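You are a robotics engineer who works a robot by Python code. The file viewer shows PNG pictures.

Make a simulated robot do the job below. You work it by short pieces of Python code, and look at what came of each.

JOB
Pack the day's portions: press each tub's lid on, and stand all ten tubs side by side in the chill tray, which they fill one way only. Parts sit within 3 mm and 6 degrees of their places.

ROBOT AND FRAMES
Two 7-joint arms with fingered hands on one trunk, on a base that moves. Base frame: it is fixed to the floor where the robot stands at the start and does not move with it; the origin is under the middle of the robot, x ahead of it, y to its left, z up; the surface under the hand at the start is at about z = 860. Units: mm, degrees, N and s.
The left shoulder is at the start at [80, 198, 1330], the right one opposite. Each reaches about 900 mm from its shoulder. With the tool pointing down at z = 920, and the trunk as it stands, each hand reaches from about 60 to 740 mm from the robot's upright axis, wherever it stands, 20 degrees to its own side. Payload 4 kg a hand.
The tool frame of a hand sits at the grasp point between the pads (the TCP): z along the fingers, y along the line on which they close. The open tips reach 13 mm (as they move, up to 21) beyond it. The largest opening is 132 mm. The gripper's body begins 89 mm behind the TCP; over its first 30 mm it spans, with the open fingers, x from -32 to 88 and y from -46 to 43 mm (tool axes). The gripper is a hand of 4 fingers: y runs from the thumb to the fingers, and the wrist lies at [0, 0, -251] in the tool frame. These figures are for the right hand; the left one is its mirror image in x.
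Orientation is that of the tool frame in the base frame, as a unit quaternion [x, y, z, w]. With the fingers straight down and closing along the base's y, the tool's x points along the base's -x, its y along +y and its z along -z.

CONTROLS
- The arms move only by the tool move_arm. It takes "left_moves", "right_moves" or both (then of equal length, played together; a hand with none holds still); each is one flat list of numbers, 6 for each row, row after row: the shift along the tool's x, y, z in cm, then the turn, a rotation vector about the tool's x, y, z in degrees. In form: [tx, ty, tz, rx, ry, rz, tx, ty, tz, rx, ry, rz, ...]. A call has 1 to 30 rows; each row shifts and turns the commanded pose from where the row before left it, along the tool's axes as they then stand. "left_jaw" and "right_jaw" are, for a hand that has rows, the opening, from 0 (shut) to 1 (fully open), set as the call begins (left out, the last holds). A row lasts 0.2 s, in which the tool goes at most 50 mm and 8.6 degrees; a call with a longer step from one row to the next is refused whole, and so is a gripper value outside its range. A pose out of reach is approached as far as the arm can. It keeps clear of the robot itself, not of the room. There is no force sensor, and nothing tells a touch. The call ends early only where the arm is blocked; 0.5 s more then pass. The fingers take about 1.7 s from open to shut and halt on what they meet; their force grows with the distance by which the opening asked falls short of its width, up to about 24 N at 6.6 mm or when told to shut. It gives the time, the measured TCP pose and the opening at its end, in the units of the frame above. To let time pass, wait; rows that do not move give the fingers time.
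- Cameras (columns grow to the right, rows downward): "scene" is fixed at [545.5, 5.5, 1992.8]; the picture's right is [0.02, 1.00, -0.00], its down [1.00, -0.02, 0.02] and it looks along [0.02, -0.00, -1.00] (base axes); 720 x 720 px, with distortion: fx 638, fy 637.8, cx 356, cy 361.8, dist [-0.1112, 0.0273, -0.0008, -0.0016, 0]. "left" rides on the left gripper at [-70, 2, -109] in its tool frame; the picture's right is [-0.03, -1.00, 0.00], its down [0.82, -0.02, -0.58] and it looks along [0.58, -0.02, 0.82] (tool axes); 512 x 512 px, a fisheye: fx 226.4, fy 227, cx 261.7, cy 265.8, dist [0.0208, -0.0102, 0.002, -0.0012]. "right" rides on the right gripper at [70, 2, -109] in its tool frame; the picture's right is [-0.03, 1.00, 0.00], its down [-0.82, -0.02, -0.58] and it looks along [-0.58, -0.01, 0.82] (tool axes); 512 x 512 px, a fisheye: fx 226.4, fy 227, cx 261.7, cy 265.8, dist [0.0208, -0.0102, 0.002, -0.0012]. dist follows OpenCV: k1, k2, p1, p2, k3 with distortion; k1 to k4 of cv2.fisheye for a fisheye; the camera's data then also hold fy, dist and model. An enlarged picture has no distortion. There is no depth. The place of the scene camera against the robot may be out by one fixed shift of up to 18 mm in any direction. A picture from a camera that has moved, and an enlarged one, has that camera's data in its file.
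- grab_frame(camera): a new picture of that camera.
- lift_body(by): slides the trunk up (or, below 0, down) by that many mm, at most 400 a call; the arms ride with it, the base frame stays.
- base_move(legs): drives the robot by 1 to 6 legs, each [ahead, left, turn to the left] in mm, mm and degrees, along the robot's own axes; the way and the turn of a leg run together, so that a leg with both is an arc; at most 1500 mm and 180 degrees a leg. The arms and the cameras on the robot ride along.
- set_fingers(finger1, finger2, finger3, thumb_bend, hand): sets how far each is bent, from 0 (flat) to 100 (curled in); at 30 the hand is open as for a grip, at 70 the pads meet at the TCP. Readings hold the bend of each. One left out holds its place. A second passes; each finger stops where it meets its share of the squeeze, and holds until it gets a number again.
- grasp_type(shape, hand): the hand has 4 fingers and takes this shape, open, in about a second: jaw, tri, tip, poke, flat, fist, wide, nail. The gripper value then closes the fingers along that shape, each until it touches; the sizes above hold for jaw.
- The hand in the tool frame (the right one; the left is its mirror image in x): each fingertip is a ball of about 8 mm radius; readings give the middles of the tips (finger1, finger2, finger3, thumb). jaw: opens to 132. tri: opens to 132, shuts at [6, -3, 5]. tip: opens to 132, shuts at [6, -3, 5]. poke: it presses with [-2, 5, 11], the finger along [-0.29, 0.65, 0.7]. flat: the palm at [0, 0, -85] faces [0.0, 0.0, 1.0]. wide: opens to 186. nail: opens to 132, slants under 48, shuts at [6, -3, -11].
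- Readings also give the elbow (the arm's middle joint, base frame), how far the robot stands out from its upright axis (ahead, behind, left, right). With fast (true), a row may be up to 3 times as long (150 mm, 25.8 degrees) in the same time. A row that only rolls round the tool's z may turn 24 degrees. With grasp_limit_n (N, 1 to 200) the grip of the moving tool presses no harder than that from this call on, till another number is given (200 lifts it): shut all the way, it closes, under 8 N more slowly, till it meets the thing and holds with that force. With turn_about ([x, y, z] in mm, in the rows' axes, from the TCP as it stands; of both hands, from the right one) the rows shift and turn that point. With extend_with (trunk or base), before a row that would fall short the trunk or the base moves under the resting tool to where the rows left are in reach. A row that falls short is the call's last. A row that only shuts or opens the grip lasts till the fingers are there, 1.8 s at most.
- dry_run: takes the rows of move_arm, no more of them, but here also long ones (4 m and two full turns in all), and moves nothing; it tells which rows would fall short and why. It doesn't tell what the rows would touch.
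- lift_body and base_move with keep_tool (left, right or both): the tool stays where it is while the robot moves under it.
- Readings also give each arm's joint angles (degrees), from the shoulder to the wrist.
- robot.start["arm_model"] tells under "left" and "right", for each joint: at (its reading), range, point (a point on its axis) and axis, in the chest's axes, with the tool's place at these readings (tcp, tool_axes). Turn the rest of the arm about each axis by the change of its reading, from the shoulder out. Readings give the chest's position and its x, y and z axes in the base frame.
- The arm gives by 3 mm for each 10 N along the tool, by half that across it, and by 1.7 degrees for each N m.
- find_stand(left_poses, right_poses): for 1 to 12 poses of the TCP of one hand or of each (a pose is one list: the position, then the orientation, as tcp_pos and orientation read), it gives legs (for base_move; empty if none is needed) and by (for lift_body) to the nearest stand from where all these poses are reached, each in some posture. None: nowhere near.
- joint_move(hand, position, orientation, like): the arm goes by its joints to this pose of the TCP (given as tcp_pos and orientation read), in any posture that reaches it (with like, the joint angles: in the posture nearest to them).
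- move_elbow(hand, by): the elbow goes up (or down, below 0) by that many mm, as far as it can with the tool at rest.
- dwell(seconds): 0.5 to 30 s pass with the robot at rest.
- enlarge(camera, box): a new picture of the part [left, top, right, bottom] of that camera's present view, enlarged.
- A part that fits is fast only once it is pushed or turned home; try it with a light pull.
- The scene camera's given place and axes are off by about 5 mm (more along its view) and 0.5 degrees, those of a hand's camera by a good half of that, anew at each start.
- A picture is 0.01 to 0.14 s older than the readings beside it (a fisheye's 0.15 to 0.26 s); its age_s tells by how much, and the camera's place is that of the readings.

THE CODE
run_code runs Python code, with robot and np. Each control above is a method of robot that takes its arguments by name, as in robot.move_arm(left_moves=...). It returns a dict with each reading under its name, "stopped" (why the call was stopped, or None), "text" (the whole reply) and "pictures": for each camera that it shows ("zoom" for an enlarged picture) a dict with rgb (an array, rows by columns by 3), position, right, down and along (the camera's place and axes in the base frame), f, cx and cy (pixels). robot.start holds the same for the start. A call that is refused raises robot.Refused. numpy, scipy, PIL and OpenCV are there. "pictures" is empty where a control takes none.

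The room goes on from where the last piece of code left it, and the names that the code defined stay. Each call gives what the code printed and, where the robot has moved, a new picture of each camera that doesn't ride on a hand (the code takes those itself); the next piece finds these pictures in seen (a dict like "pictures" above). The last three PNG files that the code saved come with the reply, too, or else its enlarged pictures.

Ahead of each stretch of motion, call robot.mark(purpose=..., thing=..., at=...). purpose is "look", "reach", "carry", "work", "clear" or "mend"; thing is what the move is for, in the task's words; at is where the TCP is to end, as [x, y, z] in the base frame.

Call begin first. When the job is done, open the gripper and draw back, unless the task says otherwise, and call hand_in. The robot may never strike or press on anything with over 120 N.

Request:
begin()

```text
The code runs in /workdir/runs/start0.
time_s: 0.0
left_tcp_pos: [352.5, 163.2, 986.9]
left_orientation: [0.0, 1.0, -0.001, 0.0]
left_gripper_width: 131.8
left_shape: jaw
left_bend: [30.0, 30.0, 30.0, 30.0]
left_fingertips: [[-17.7, 74.3, 5.7], [18.6, 73.9, 4.5], [18.1, -73.5, 4.7], [-18.4, -74.0, 4.5]]
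left_joint angles: [-7.3, -58.2, 95.1, 80.8, 107.4, 162.2, -155.3]
left_elbow: [66.2, 200.5, 1129.3]
right_tcp_pos: [447.1, -103.3, 986.2]
right_orientation: [0.0, 1.0, 0.0, 0.0]
right_gripper_width: 131.8
right_shape: jaw
right_bend: [30.0, 30.0, 30.0, 30.0]
right_fingertips: [[17.6, 73.8, 5.1], [-17.6, 73.3, 5.2], [-17.6, -73.5, 4.7], [18.2, -73.7, 4.5]]
right_joint angles: [-14.5, -25.3, 85.9, 57.5, 105.8, 163.9, 30.4]
right_elbow: [172.4, -174.6, 1125.5]
trunk travel left (down, up): [-739.0, 101.0]
robot x, y, heading: [3.2, -2.3, -0.2]
stands out: [508.0, 275.0, 275.0, 281.0]
chest position: [1.7, 0.2, 1329.6]
chest axes: [[1.0, 0.0, -0.0012], [0.0, 1.0, -0.0002], [0.0012, 0.0002, 1.0]]
at 0 s; pictures: scene
```

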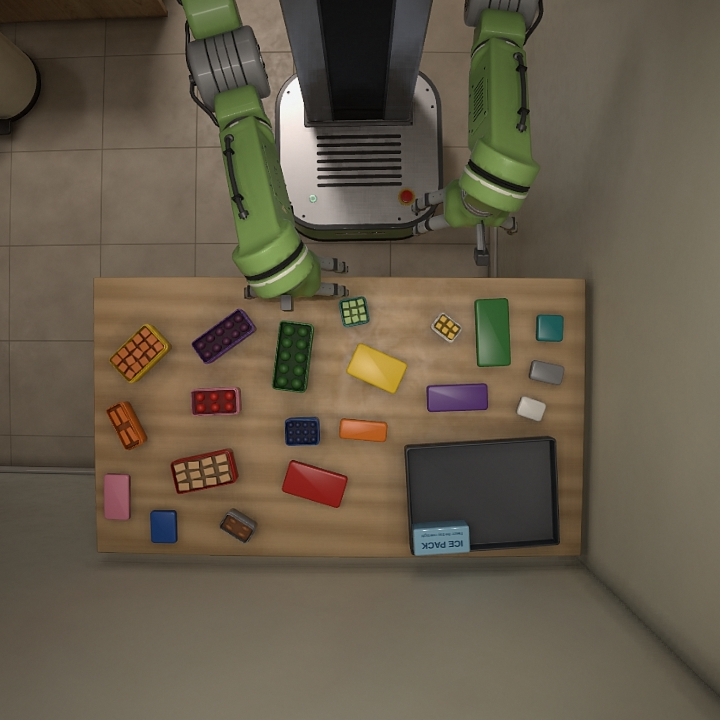

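```python
import json, cv2
from PIL import Image
print(robot.start.keys())
print(robot.start['text'])
print(json.dumps(robot.start['arm_model'], default=str)[:3000])
p=robot.start['pictures']['scene']
print({k:v for k,v in p.items() if k!='rgb'})
z=robot.enlarge(camera='scene', box=[85,265,345,565])
print({k:v for k,v in z['pictures']['zoom'].items() if k!='rgb'}, z['pictures']['zoom']['rgb'].shape)
z2=robot.enlarge(camera='scene', box=[320,265,600,565])
```

```text
dict_keys(['stopped', 'text', 'time_s', 'left_tcp_pos', 'left_orientation', 'left_gripper_width', 'left_shape', 'left_bend', 'left_fingertips', 'left_joint angles', 'left_elbow', 'right_tcp_pos', 'right_orientation', 'right_gripper_width', 'right_shape', 'right_bend', 'right_fingertips', 'right_joint angles', 'right_elbow', 'trunk travel left (down, up)', 'robot x, y, heading', 'stands out', 'chest position', 'chest axes', 'pictures', 'arm_model'])
time_s: 0.0
left_tcp_pos: [352.5, 163.2, 986.9]
left_orientation: [0.0, 1.0, -0.001, 0.0]
left_gripper_width: 131.8
left_shape: jaw
left_bend: [30.0, 30.0, 30.0, 30.0]
left_fingertips: [[-17.7, 74.3, 5.7], [18.6, 73.9, 4.5], [18.1, -73.5, 4.7], [-18.4, -74.0, 4.5]]
left_joint angles: [-7.3, -58.2, 95.1, 80.8, 107.4, 162.2, -155.3]
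left_elbow: [66.2, 200.5, 1129.3]
right_tcp_pos: [447.1, -103.3, 986.2]
right_orientation: [0.0, 1.0, 0.0, 0.0]
right_gripper_width: 131.8
right_shape: jaw
right_bend: [30.0, 30.0, 30.0, 30.0]
right_fingertips: [[17.6, 73.8, 5.1], [-17.6, 73.3, 5.2], [-17.6, -73.5, 4.7], [18.2, -73.7, 4.5]]
right_joint angles: [-14.5, -25.3, 85.9, 57.5, 105.8, 163.9, 30.4]
right_elbow: [172.4, -174.6, 1125.5]
trunk travel left (down, up): [-739.0, 101.0]
robot x, y, heading: [3.2, -2.3, -0.2]
stands out: [508.0, 275.0, 275.0, 281.0]
chest position: [1.7, 0.2, 1329.6]
chest axes: [[1.0, 0.0, -0.0012], [0.0, 1.0, -0.0002], [0.0012, 0.0002, 1.0]]
{"left": {"at": [-7.3, -58.23, 95.11, 80.82, 107.37, 162.24, -155.34], "range": [[-107.0, 107.0], [-66.0, 124.0], [-26.0, 95.0], [2.0, 147.0], [-164.0, 164.0], [-164.0, 164.0], [-172.0, 172.0]], "point": [[78.2, 197.3, 100.3], [78.4, 197.3, 0.3], [-63.2, 215.5, -88.3], [65.5, 199.0, -200.9], [167.9, 185.9, -187.3], [350.0, 162.6, -90.6], [350.1, 162.5, -160.6]], "axis": [[-0.0012, -0.0002, 1.0], [-0.127, -0.9919, -0.0003], [-0.127, -0.9919, -0.0003], [-0.127, -0.9919, -0.0003], [-0.8777, 0.1126, -0.4658], [-0.788, 0.3614, 0.4984], [-0.0021, 0.0003, 1.0]], "slides": [false, false, false, false, false, false, false], "tcp": [350.5, 162.5, -342.0], "tool_axes": [[-1.0, -0.0001, -0.0021], [-0.0001, 1.0, -0.0003], [0.0021, -0.0003, -1.0]]}, "right": {"at": [-14.54, -25.31, 85.86, 57.52, 105.81, 163.87, 30.36], "range": [[-107.0, 107.0], [-66.0, 124.0], [-26.0, 95.0], [2.0, 147.0], [-164.0, 164.0], [-164.0, 164.0], [-172.0, 172.0]], "point": [[78.2, -197.8, 100.3], [78.4, -197.7, 0.2], [9.1, -215.7, -151.7], [167.8, -174.6, -202.7], [267.6, -148.7, -188.4], [444.7, -102.7, -90.6], [444.8, -102.7, -160.6]], "axis": [[0.0012, 0.0002, -1.0], [0.2511, -0.968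, 0.0002], [0.2511, -0.968, 0.0002], [0.2511, -0.968, 0.0002], [0.8535, 0.2215, 0.4717], [0.748, 0.4378, -0.4988], [0.0017, 0.0003, -1.0]], "slides": [false, false, false, false, false, false, false], "tcp": [445.1, -102.6, -341.9], "tool_axes": [[-1.0, 0.0001, -0.0017], [0.0001, 1.0, 0.0003], [0.0017, 0.0003, -1.0]]}}
{'position': array([ 545.5,    5.5, 1992.8]), 'right': array([ 0.0201,  0.9998, -0.0021]), 'down': array([ 0.9996, -0.0201,  0.0183]), 'along': array([ 0.0182, -0.0025, -0.9998]), 'f': 638.0, 'cx': 356.0, 'cy': 361.8, 'fy': 637.8, 'dist': array([-0.1112,  0.0273, -0.0008, -0.0016,  0.    ]), 'model': 'radial', 'age_s': 0.082}
{'position': array([ 545.5,    5.5, 1992.8]), 'right': array([ 0.0201,  0.9998, -0.0021]), 'down': array([ 0.9996, -0.0201,  0.0183]), 'along': array([ 0.0182, -0.0025, -0.9998]), 'f': 1489.4, 'cx': 698.4, 'cy': 230.4, 'age_s': 0.082} (720, 720, 3)
at 0 s; pictures: 002_zoom.png, 003_zoom.png
```

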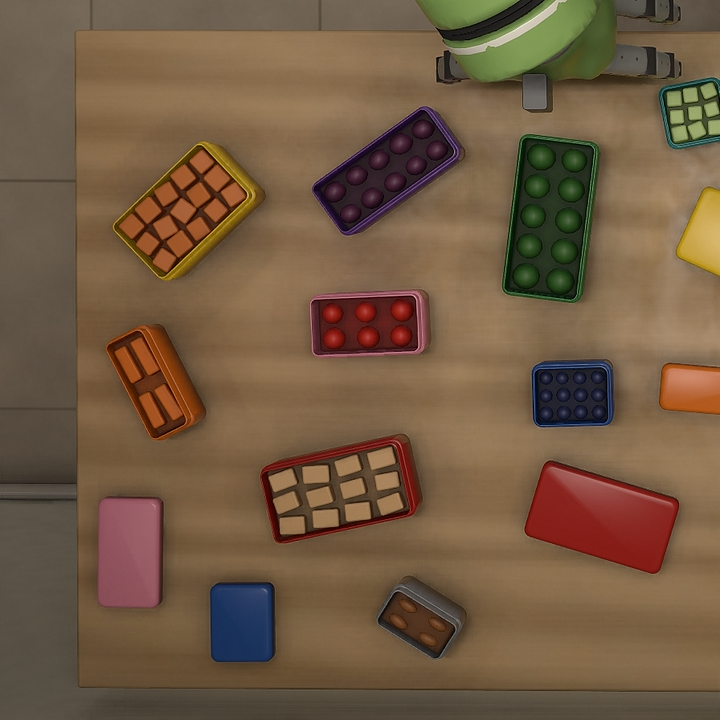

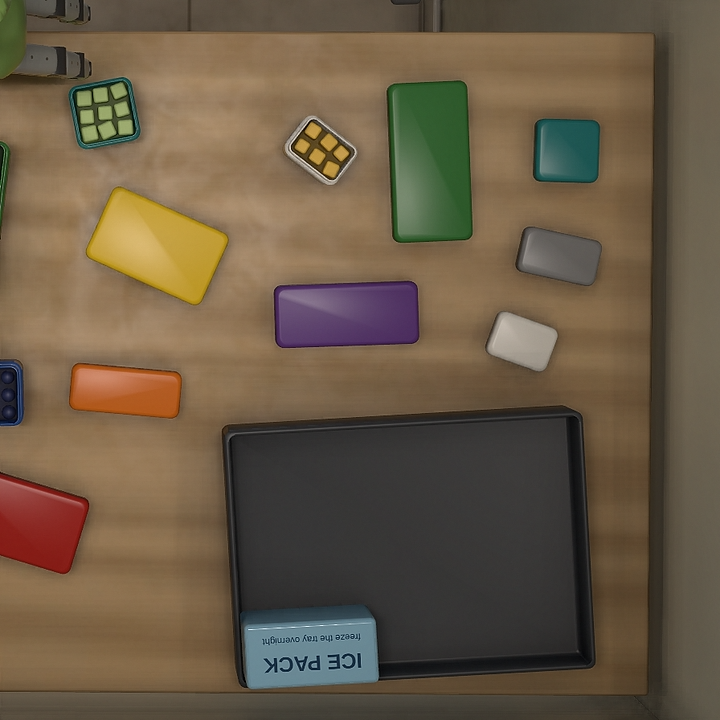

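```python
import pickle, os
def save(rgb,name,scale=1):
    im=Image.fromarray(np.asarray(rgb).astype(np.uint8))
    if scale!=1: im=im.resize((int(im.width*scale),int(im.height*scale)),Image.LANCZOS)
    im.save(name)
L0=robot.grab_frame(camera='left')['pictures']['left']
R0=robot.grab_frame(camera='right')['pictures']['right']
for p in (L0,R0): print({k:v for k,v in p.items() if k!='rgb'})
save(L0['rgb'],'L0.png',2); save(R0['rgb'],'R0.png',2)
print(os.getcwd(), os.listdir('.'))
```

```text
{'position': array([ 422.4,  164. , 1096.5]), 'right': array([ 2.510e-02, -9.997e-01,  1.000e-04]), 'down': array([-0.8154, -0.0203,  0.5785]), 'along': array([-0.5783, -0.0146, -0.8157]), 'f': 226.4, 'cx': 261.7, 'cy': 265.8, 'fy': 227.0, 'dist': array([ 0.0208, -0.0102,  0.002 , -0.0012]), 'model': 'fisheye', 'age_s': 0.182}
{'position': array([ 376.8, -101. , 1095.7]), 'right': array([ 2.580e-02,  9.997e-01, -2.000e-04]), 'down': array([ 0.8161, -0.021 ,  0.5775]), 'along': array([ 0.5773, -0.015 , -0.8164]), 'f': 226.4, 'cx': 261.7, 'cy': 265.8, 'fy': 227.0, 'dist': array([ 0.0208, -0.0102,  0.002 , -0.0012]), 'model': 'fisheye', 'age_s': 0.204}
/workdir/runs/start0 ['now.json', '.link', '.new', 'R0.png', '.mark', '.shown', 'printed.txt', 'pics', 'L0.png']
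at 0 s; pictures: L0.png, R0.png
```

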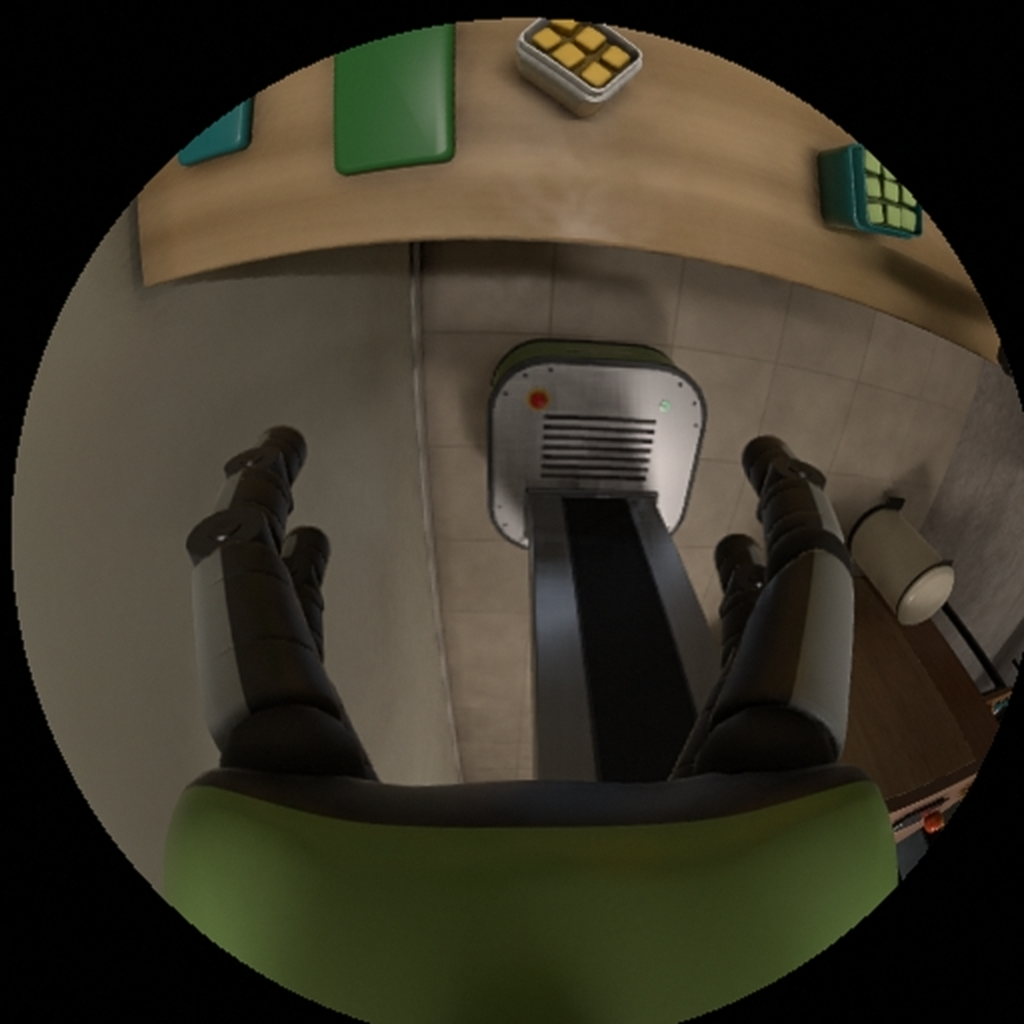

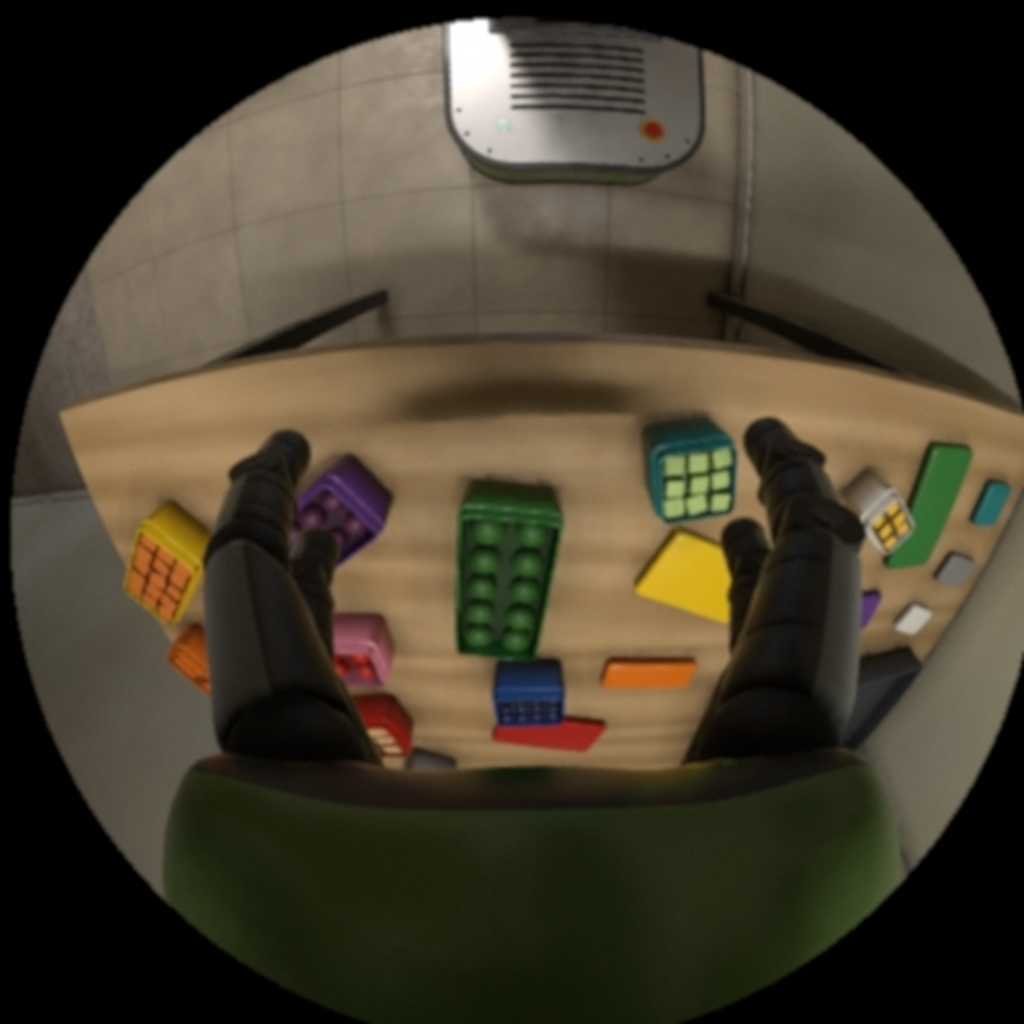

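```python
def zoom(cam,box):
    return robot.enlarge(camera=cam, box=[int(b) for b in box])['pictures']['zoom']
a=zoom('left',[240,0,340,100]); b=zoom('left',[80,10,240,170]); c=zoom('left',[390,50,480,140])
```

```text
at 0 s; pictures: 006_zoom.png, 007_zoom.png, 008_zoom.png
```

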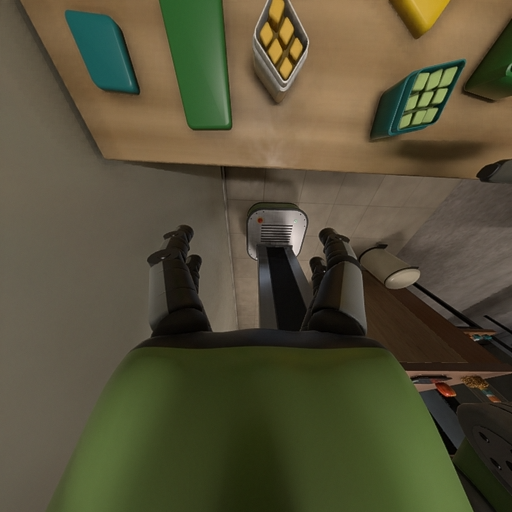

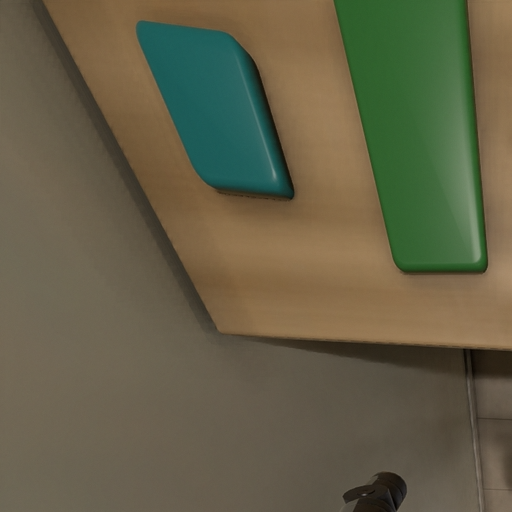

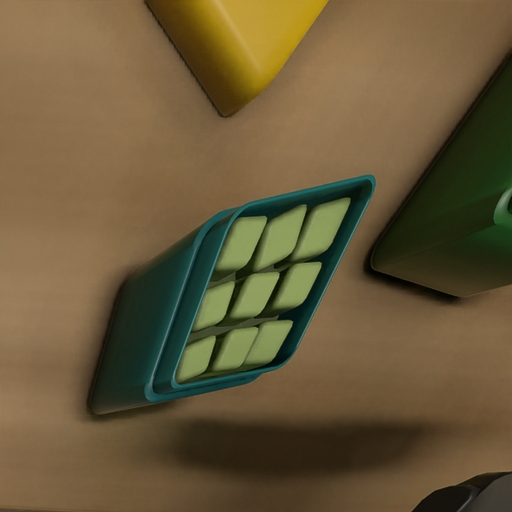

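```python
a2=zoom('right',[200,225,310,335]); b2=zoom('right',[300,195,420,315]); c2=zoom('right',[400,200,512,380])
```

```text
at 0 s; pictures: 009_zoom.png, 010_zoom.png, 011_zoom.png
```

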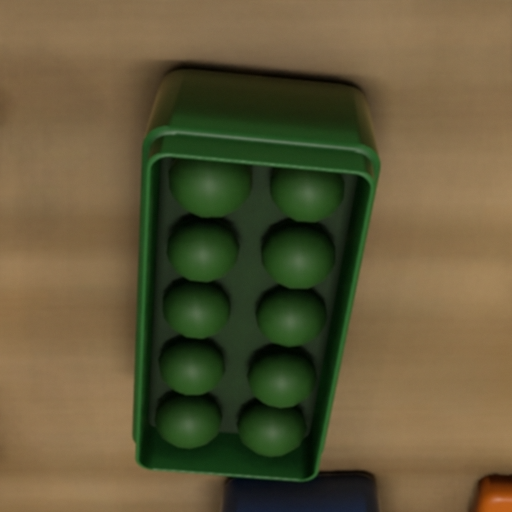

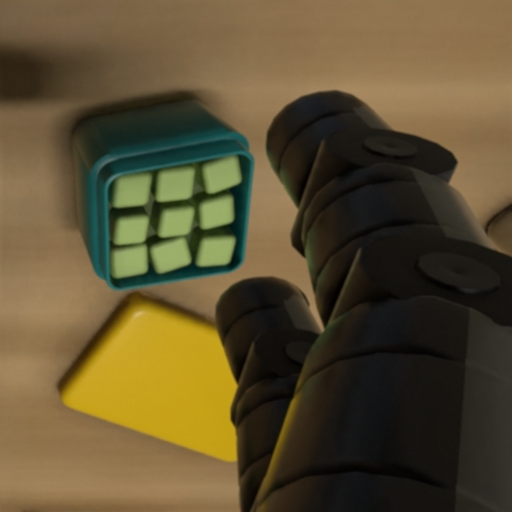

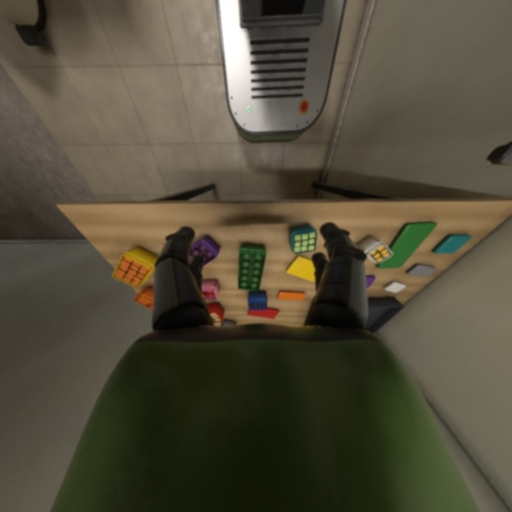

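```python
tiles={}
def scene_tiles(xs=(90,190,290,390,480), ys=(270,360,445)):
    T={}
    for x in xs:
        for y in ys:
            T[(x,y)]=zoom('scene',[x,y,x+120,y+120])
    return T
tiles=scene_tiles()
for k,v in tiles.items(): print(k, v['f'], v['cx'], v['cy'], v['along'])
pickle.dump((tiles,L0,R0,a,b,c,a2,b2,c2),open('t0.pkl','wb'))
save(tiles[(90,270)]['rgb'],'a.png');save(tiles[(190,360)]['rgb'],'b.png');save(tiles[(390,445)]['rgb'],'c.png')
```

```text
(90, 270) 3693.5 1569.4 547.5 [ 0.0182 -0.0025 -0.9998]
(90, 360) 3672.6 1564.1 16.9 [ 0.0182 -0.0025 -0.9998]
(90, 445) 3624.2 1554.9 -473.6 [ 0.0182 -0.0025 -0.9998]
(190, 270) 3787.2 993.2 550.3 [ 0.0182 -0.0025 -0.9998]
(190, 360) 3776.3 992.4 11.4 [ 0.0182 -0.0025 -0.9998]
(190, 445) 3714.4 985.9 -485.9 [ 0.0182 -0.0025 -0.9998]
(290, 270) 3815.0 395.7 550.7 [ 0.0182 -0.0025 -0.9998]
(290, 360) 3809.3 395.7 10.4 [ 0.0182 -0.0025 -0.9998]
(290, 445) 3749.1 394.8 -490.4 [ 0.0182 -0.0025 -0.9998]
(390, 270) 3781.8 -202.0 550.3 [ 0.0182 -0.0025 -0.9998]
(390, 360) 3768.1 -200.8 11.9 [ 0.0182 -0.0025 -0.9998]
(390, 445) 3709.2 -195.8 -485.2 [ 0.0182 -0.0025 -0.9998]
(480, 270) 3693.5 -721.6 547.5 [ 0.0182 -0.0025 -0.9998]
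(480, 360) 3677.8 -718.6 16.4 [ 0.0182 -0.0025 -0.9998]
(480, 445) 3626.7 -710.1 -473.6 [ 0.0182 -0.0025 -0.9998]
at 0 s; pictures: a.png, b.png, c.png
```

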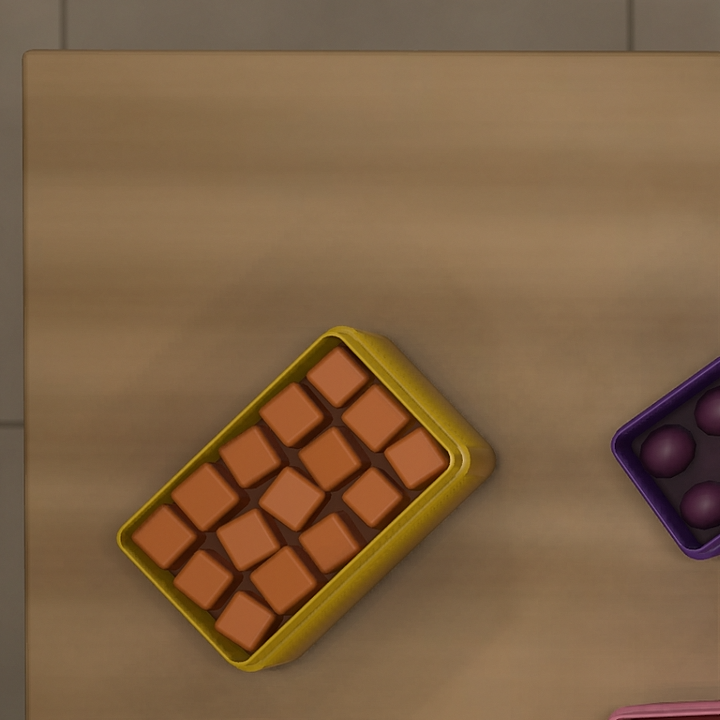

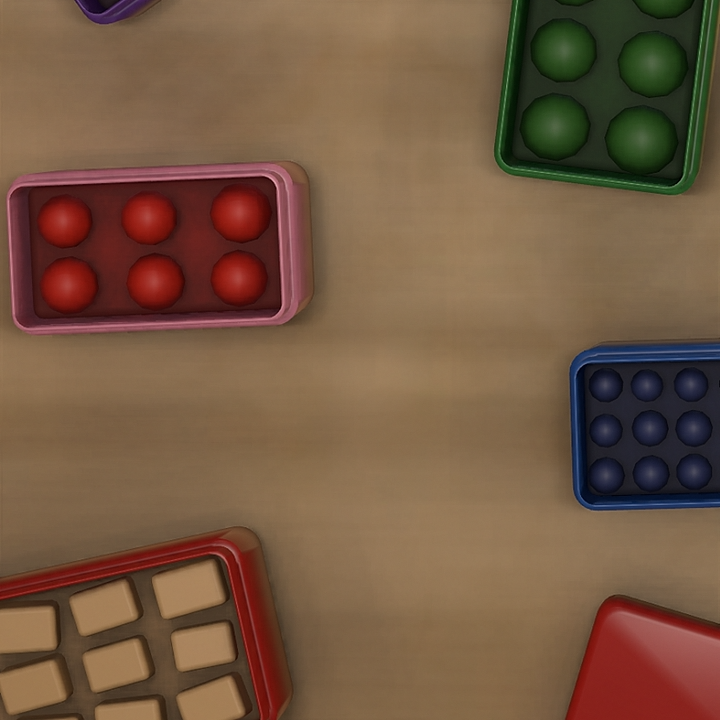

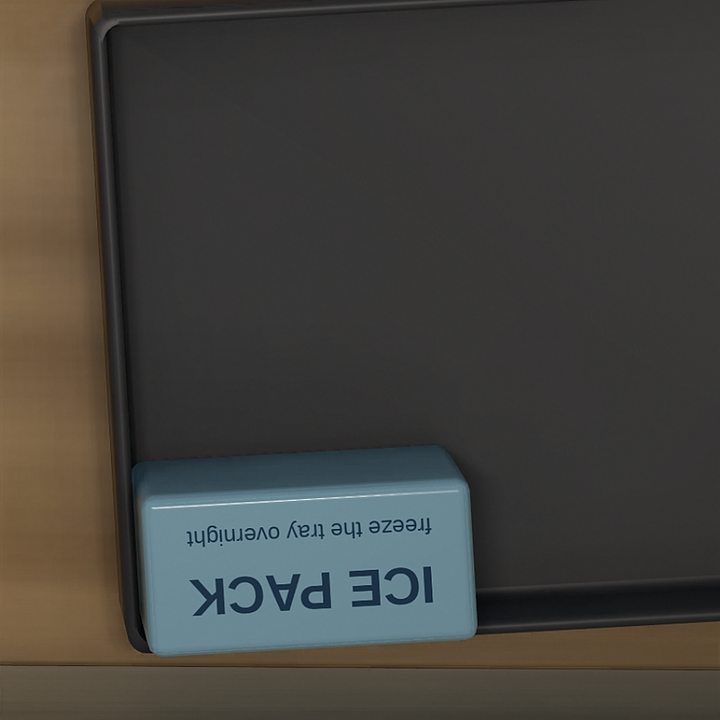

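```python
from scipy.spatial.transform import Rotation as Rot
from scipy.optimize import least_squares
from scipy import ndimage as ndi
def camR(p): return np.array([p['right'],p['down'],p['along']],float)
def proj(p,X):
    X=np.asarray(X,float); sh=X.shape[:-1]
    Y=(X.reshape(-1,3)-np.asarray(p['position']))@camR(p).T
    m=p.get('model',None)
    if m=='fisheye':
        r=np.hypot(Y[:,0],Y[:,1]); th=np.arctan2(r,Y[:,2]); k=p['dist']
        td=th*(1+k[0]*th**2+k[1]*th**4+k[2]*th**6+k[3]*th**8)
        s=td/np.maximum(r,1e-9); x=Y[:,0]*s; y=Y[:,1]*s
    else:
        x=Y[:,0]/Y[:,2]; y=Y[:,1]/Y[:,2]
        if m=='radial':
            k1,k2,p1,p2,k3=p['dist']; r2=x*x+y*y; g=1+k1*r2+k2*r2**2+k3*r2**3
            x,y=x*g+2*p1*x*y+p2*(r2+2*x*x), y*g+p1*(r2+2*y*y)+2*p2*x*y
    return np.stack([p['f']*x+p['cx'],p.get('fy',p['f'])*y+p['cy']],-1).reshape(sh+(2,))
def ray(p,uv):
    uv=np.asarray(uv,float).reshape(-1,2)
    x=(uv[:,0]-p['cx'])/p['f']; y=(uv[:,1]-p['cy'])/p.get('fy',p['f'])
    m=p.get('model',None)
    if m=='fisheye':
        td=np.hypot(x,y); th=td.copy(); k=p['dist']
        for _ in range(20): th=td/(1+k[0]*th**2+k[1]*th**4+k[2]*th**6+k[3]*th**8)
        s=np.sin(th)/np.maximum(td,1e-9); d=np.stack([x*s,y*s,np.cos(th)],-1)
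    else:
        if m=='radial':
            K=np.eye(3); q=cv2.undistortPoints(np.stack([x,y],-1)[:,None],K,np.asarray(p['dist']))[:,0]; x,y=q[:,0],q[:,1]
        d=np.stack([x,y,np.ones_like(x)],-1)
    d=d@np.linalg.inv(camR(p).T)
    return d/np.linalg.norm(d,axis=1,keepdims=True)
def back(p,uv,z):
    d=ray(p,uv); o=np.asarray(p['position']); t=(z-o[2])/d[:,2]
    return o+d*t[:,None]
S0=robot.start['pictures']['scene']
pix_tub=dict(yellow=(139,353),purple=(224,336),green=(293,356),teal=(354,311),white=(446,327),orange=(126,425),pink=(216,401),blue=(302,431),red=(204,471),grey=(238,526))
pix_lid=dict(yellow=(377,368),purple=(457,397),green=(492,332),teal=(549,328),white=(531,409),orange=(363,430),pink=(117,497),blue=(163,526),red=(315,483),grey=(546,372))
ZT={k:zoom('scene',[u-60,v-60,u+60,v+60]) for k,(u,v) in pix_tub.items()}
ZL={k:zoom('scene',[u-60,v-60,u+60,v+60]) for k,(u,v) in pix_lid.items()}
for k in pix_tub: print(k, back(S0,pix_tub[k],900).round(1), back(S0,pix_lid[k],868).round(1))
def mosaic(ims,n):
    h,w=ims[0].shape[:2]; rows=(len(ims)+n-1)//n
    M=np.zeros((rows*h,n*w,3),np.uint8)
    for i,im in enumerate(ims): M[i//n*h:(i//n+1)*h,i%n*w:(i%n+1)*w]=im
    return M
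names=list(pix_tub)
save(mosaic([ZT[k]['rgb'][130:590,130:590] for k in names[:6]],3),'a.png')
save(mosaic([ZT[k]['rgb'][130:590,130:590] for k in names[6:]]+[ZL[k]['rgb'][130:590,130:590] for k in names[:2]],3),'b.png')
save(mosaic([ZL[k]['rgb'][130:590,130:590] for k in names[2:]],3),'c.png')
```

```text
yellow [[ 542.7 -372.9  900. ]] [[577.7  39.5 868. ]]
purple [[ 516.5 -223.2  900. ]] [[632.  180.4 868. ]]
green [[ 553.3 -105.   900. ]] [[518.1 244.7 868. ]]
teal [[478.4   1.1 900. ]] [[512.8 347.7 868. ]]
white [[508.8 158.4 900. ]] [[656.5 313.  868. ]]
orange [[ 667.7 -399.9  900. ]] [[687.   12.7 868. ]]
pink [[ 628.3 -239.9  900. ]] [[ 801.9 -433.6  868. ]]
blue [[682.7 -92.4 900. ]] [[ 855.4 -350.9  868. ]]
red [[ 749.8 -264.5  900. ]] [[780.1 -74.4 868. ]]
grey [[ 847.4 -208.2  900. ]] [[591.1 341.  868. ]]
at 0 s; pictures: a.png, b.png, c.png
```

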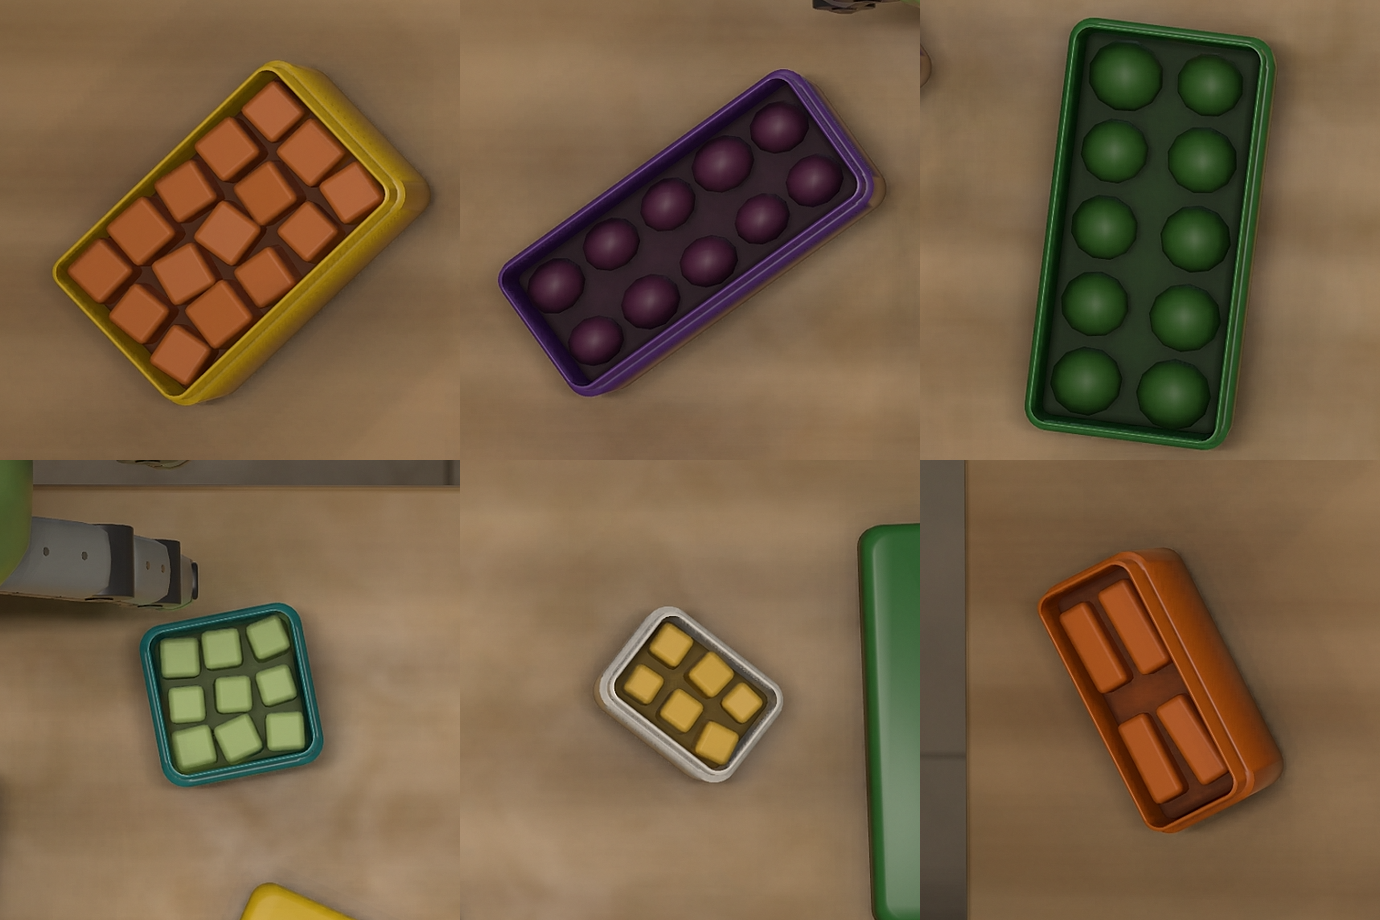

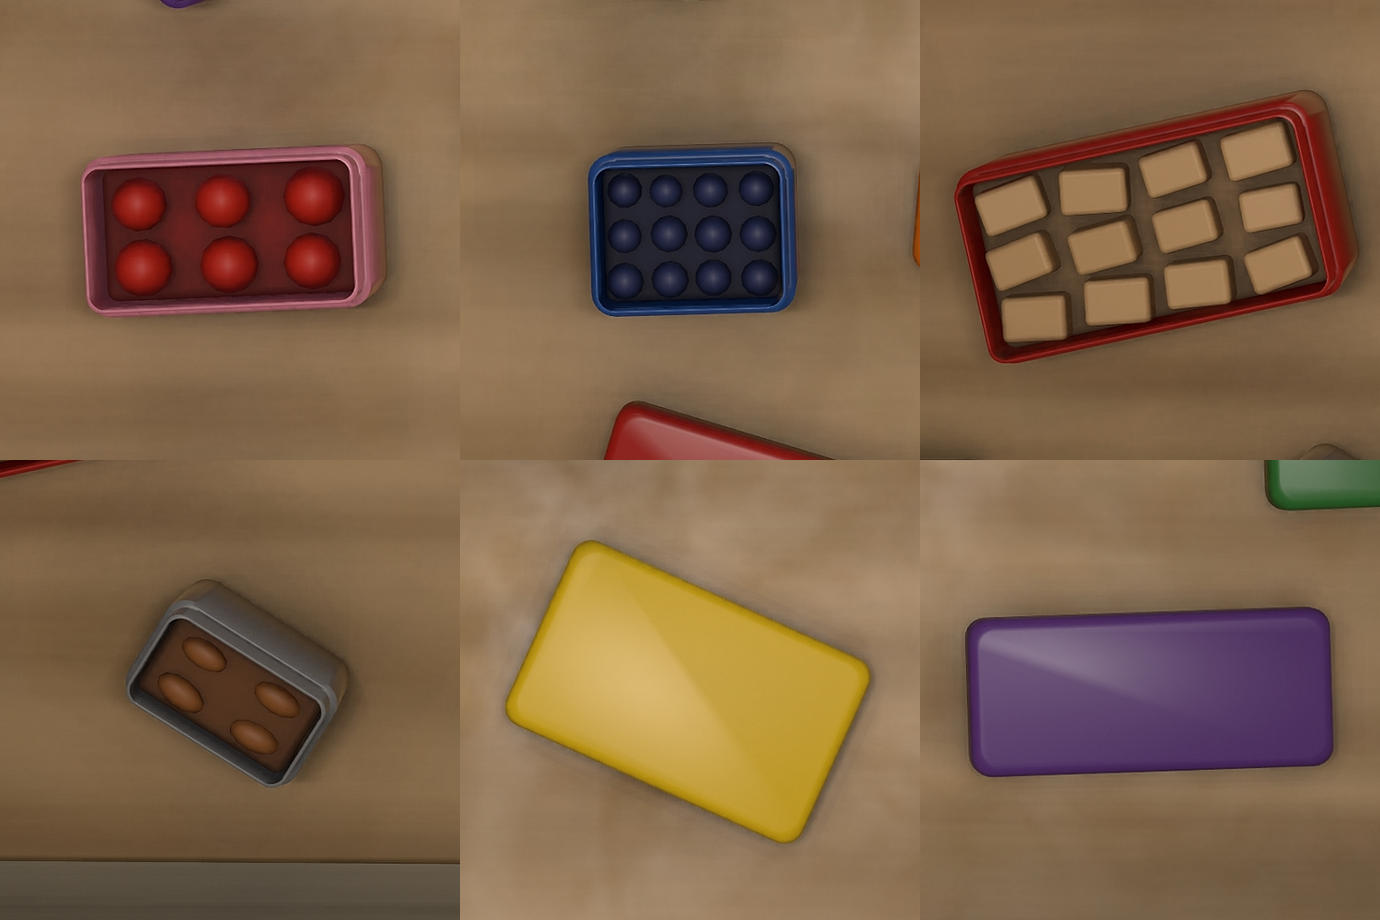

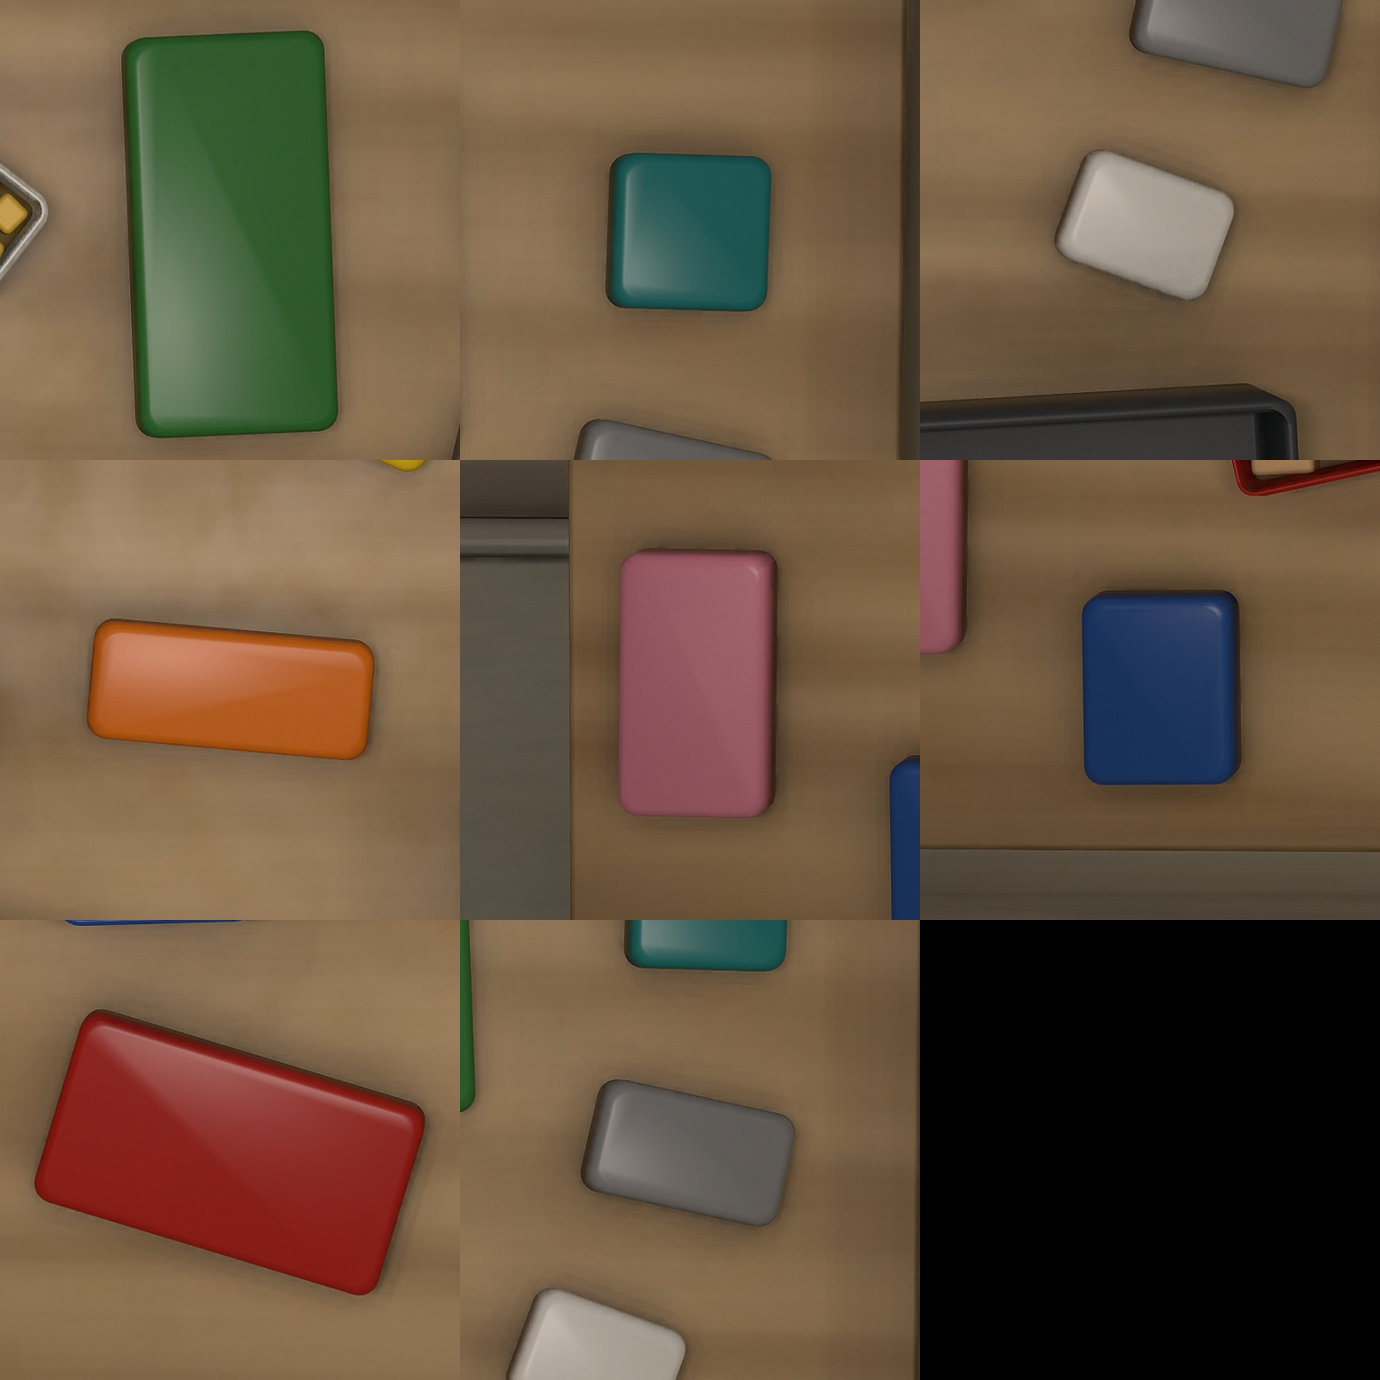

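```python
from scipy.spatial import ConvexHull
def rrect(L,W,r,n=6):
    pts=[]
    for sx,sy,a0 in ((1,1,0),(-1,1,90),(-1,-1,180),(1,-1,270)):
        a=np.radians(a0+np.linspace(0,90,n))
        pts.append(np.stack([sx*(L/2-r)+r*np.cos(a),sy*(W/2-r)+r*np.sin(a)],-1))
    return np.concatenate(pts)
def R2(a):
    a=np.radians(a); return np.array([[np.cos(a),-np.sin(a)],[np.sin(a),np.cos(a)]])
def ring(x,y,a,L,W,r,z,n=6):
    q=rrect(L,W,r,n)@R2(a).T+[x,y]
    return np.c_[q,np.full(len(q),z)]
def lidpts(x,y,a,L,W,z0,h=12,r=6,e=3):
    P=[ring(x,y,a,L,W,r,z0)]
    for t in np.radians([0,20,40,60,90]):
        i=e*(1-np.cos(t)); P.append(ring(x,y,a,L-2*i,W-2*i,max(r-i,.5),z0+h-e+e*np.sin(t)))
    return np.concatenate(P)
def hull2(p,P):
    uv=proj(p,P); h=ConvexHull(uv); return uv[h.vertices], h.equations
def hdist(eq,pts): return (pts@eq[:,:2].T+eq[:,2]).max(1)
def chroma(rgb):
    f=rgb.astype(float)+4; return np.log(f)-np.log(f).mean(-1,keepdims=True)
def segment(p,seed,thr=None):
    rgb=cv2.GaussianBlur(p['rgb'],(0,0),0.8); c=chroma(rgb)
    wood=np.median(c.reshape(-1,3),0)
    d=np.linalg.norm(c-wood,axis=-1)
    u,v=map(int,seed); ref=np.median(d[v-15:v+15,u-15:u+15])
    m=d>(thr if thr else min(ref*0.5,0.35))
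    m=ndi.binary_opening(m,iterations=1); m=ndi.binary_fill_holes(m)
    lab,_=ndi.label(m); m=lab==lab[v,u]
    cs,_=cv2.findContours(m.astype(np.uint8),cv2.RETR_EXTERNAL,cv2.CHAIN_APPROX_NONE)
    return max(cs,key=len)[:,0].astype(float)
def draw(p,polys,cols=None,scale=1,img=None):
    im=p['rgb'].copy() if img is None else img
    if scale!=1 and img is None: im=cv2.resize(im,None,fx=scale,fy=scale,interpolation=cv2.INTER_CUBIC)
    for i,q in enumerate(polys):
        q=np.asarray(q)
        if q.shape[-1]==3: q=proj(p,q)
        q=(q+0.5)*scale-0.5
        cv2.polylines(im,[np.round(q*16).astype(np.int32)],True,(0,255,255) if cols is None else cols[i],1,cv2.LINE_AA,4)
    return im
LID={}; ims=[]
for k in names:
    p=ZL[k]; c=segment(p,(360,360))
    w=back(p,c,866)[:,:2]; (cx,cy),(l,ww),an=cv2.minAreaRect(w.astype(np.float32))
    if l<ww: l,ww,an=ww,l,an+90
    f=lambda v: hdist(hull2(p,lidpts(*v,860))[1],c)+0.5
    s=least_squares(f,[cx,cy,an,l,ww],loss='soft_l1',f_scale=.7)
    LID[k]=s.x; print(k,s.x.round(2),np.std(s.fun).round(2))
    ims.append(draw(p,[hull2(p,lidpts(*s.x,860))[0]])[130:590,130:590])
save(mosaic(ims[:9],3),'a.png')
```

```text
yellow [578.29  38.99  64.67  96.27  59.88] 0.38
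purple [633.29 181.5   90.85 107.34  46.88] 0.37
green [519.   246.42   1.3  120.01  58.4 ] 0.47
teal [512.75 350.18  87.09  45.32  47.06] 0.5
white [656.34 313.99  68.99  45.46  35.18] 0.49
orange [687.76  12.97  83.78  84.01  34.96] 0.3
pink [ 828.98 -389.31   76.6   152.3   102.71] 54.37
blue [ 857.56 -350.86  179.28   57.77   45.38] 1.1
red [782.52 -75.26  72.08 107.83  58.09] 0.4
grey [592.4  343.24  76.33  57.19  34.76] 0.49
at 0 s; pictures: a.png
```

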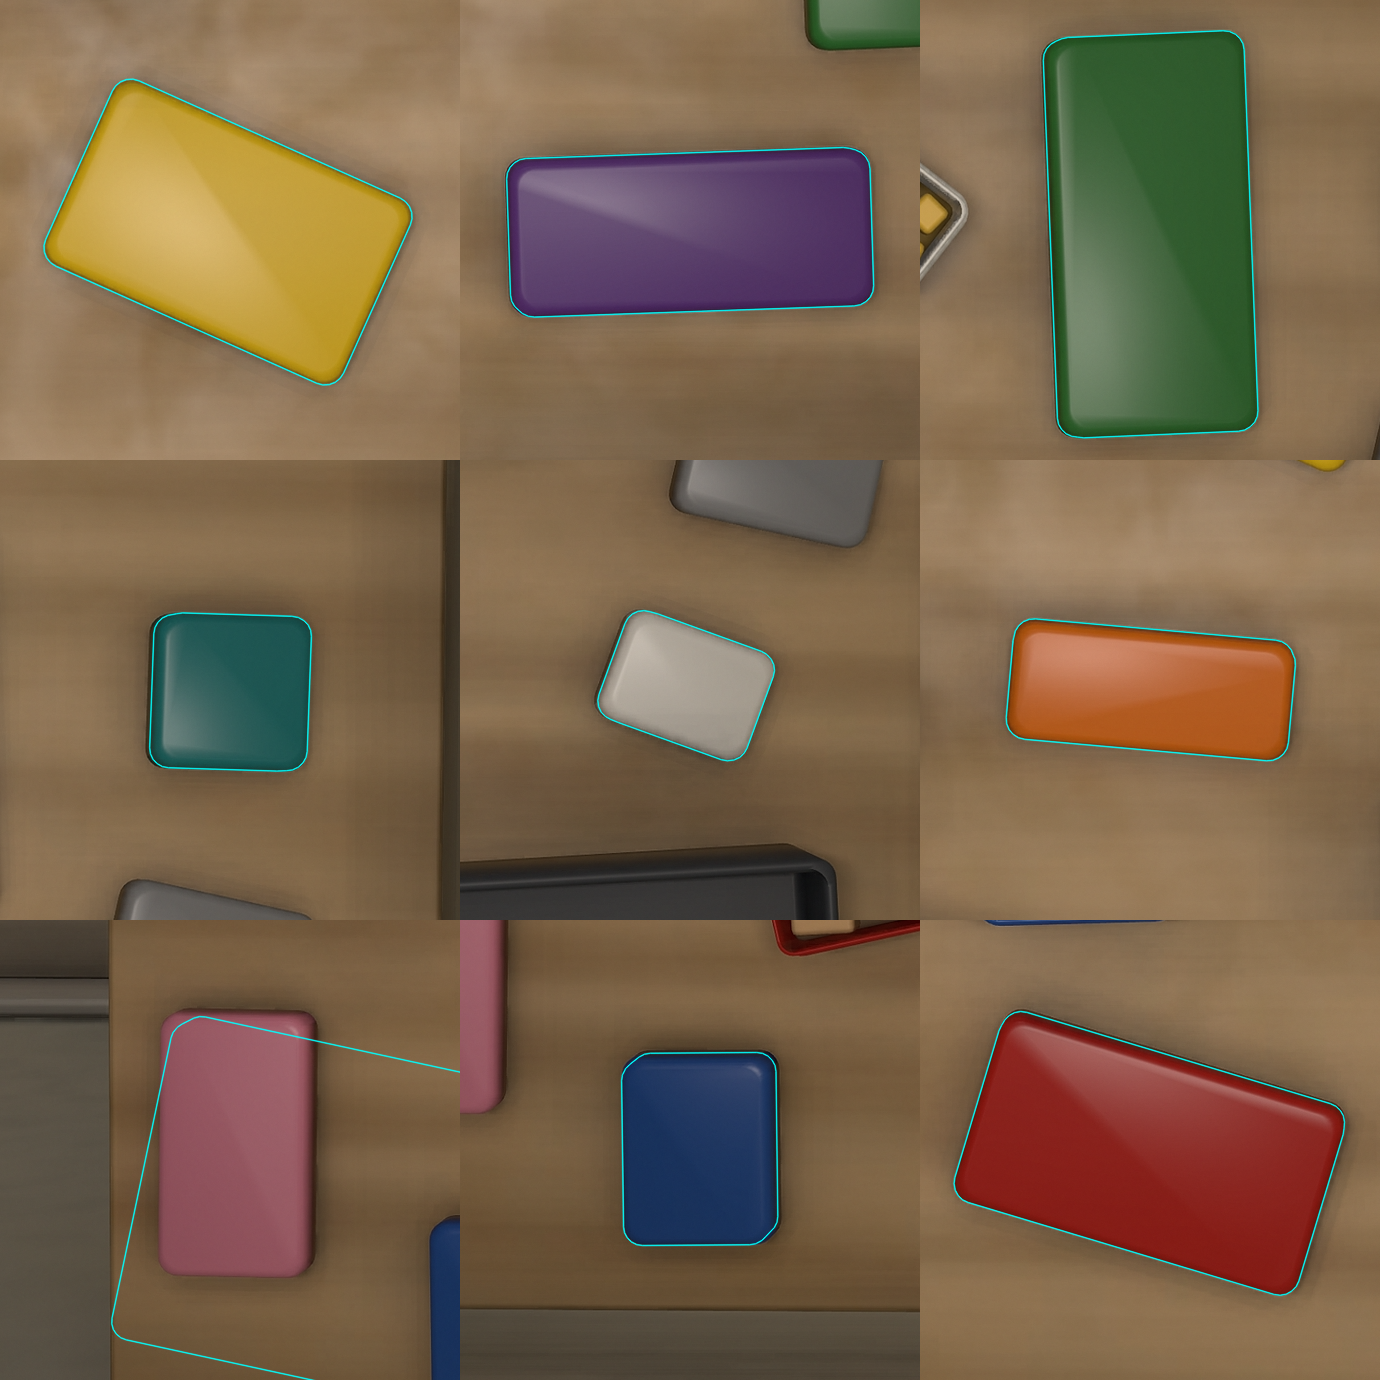

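```python
U=dict(yellow=(8,5),purple=(9,4),green=(10,5),teal=(4,4),white=(4,3),orange=(7,3),pink=(7,4),blue=(5,4),red=(9,5),grey=(5,3))
# grid: i along base x (15), j along base y (21); ice at far-right corner: i 11..14, j 0..7
def solve(NI=15,NJ=21,ice=(4,8)):
    G=np.zeros((NI,NJ),int); G[NI-ice[0]:,:ice[1]]=-1
    sols=[]; pl={}
    def rec():
        z=np.argwhere(G==0)
        if not len(z): sols.append(dict(pl)); return
        i,j=z[0]
        for n,k in enumerate(names):
            if k in pl: continue
            for (a,b) in {U[k],U[k][::-1]}:
                if i+a<=NI and j+b<=NJ and not G[i:i+a,j:j+b].any():
                    G[i:i+a,j:j+b]=n+1; pl[k]=(int(i),int(j),a,b); rec(); del pl[k]; G[i:i+a,j:j+b]=0
    rec(); return sols
sols=solve(); print(len(sols))
for s in sols[:10]: print(s)
ZC={k:zoom('scene',[u-60,v-60,u+60,v+60]) for k,(u,v) in dict(nr=(440,470),nl=(520,465),fr=(445,515),fl=(525,515)).items()}
def bright(rgb,g=2.2): return np.clip(255*(rgb/255.)**(1/g),0,255).astype(np.uint8)
save(mosaic([bright(ZC[k]['rgb'],1.6) for k in ('nr','nl','fr','fl')],2),'a.png')
```

```text
1
{'purple': (0, 0, 4, 9), 'orange': (0, 9, 7, 3), 'red': (0, 12, 5, 9), 'pink': (4, 0, 7, 4), 'grey': (4, 4, 3, 5), 'blue': (5, 12, 5, 4), 'green': (5, 16, 10, 5), 'teal': (7, 4, 4, 4), 'white': (7, 8, 3, 4), 'yellow': (10, 8, 5, 8)}
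at 0 s; pictures: a.png
```

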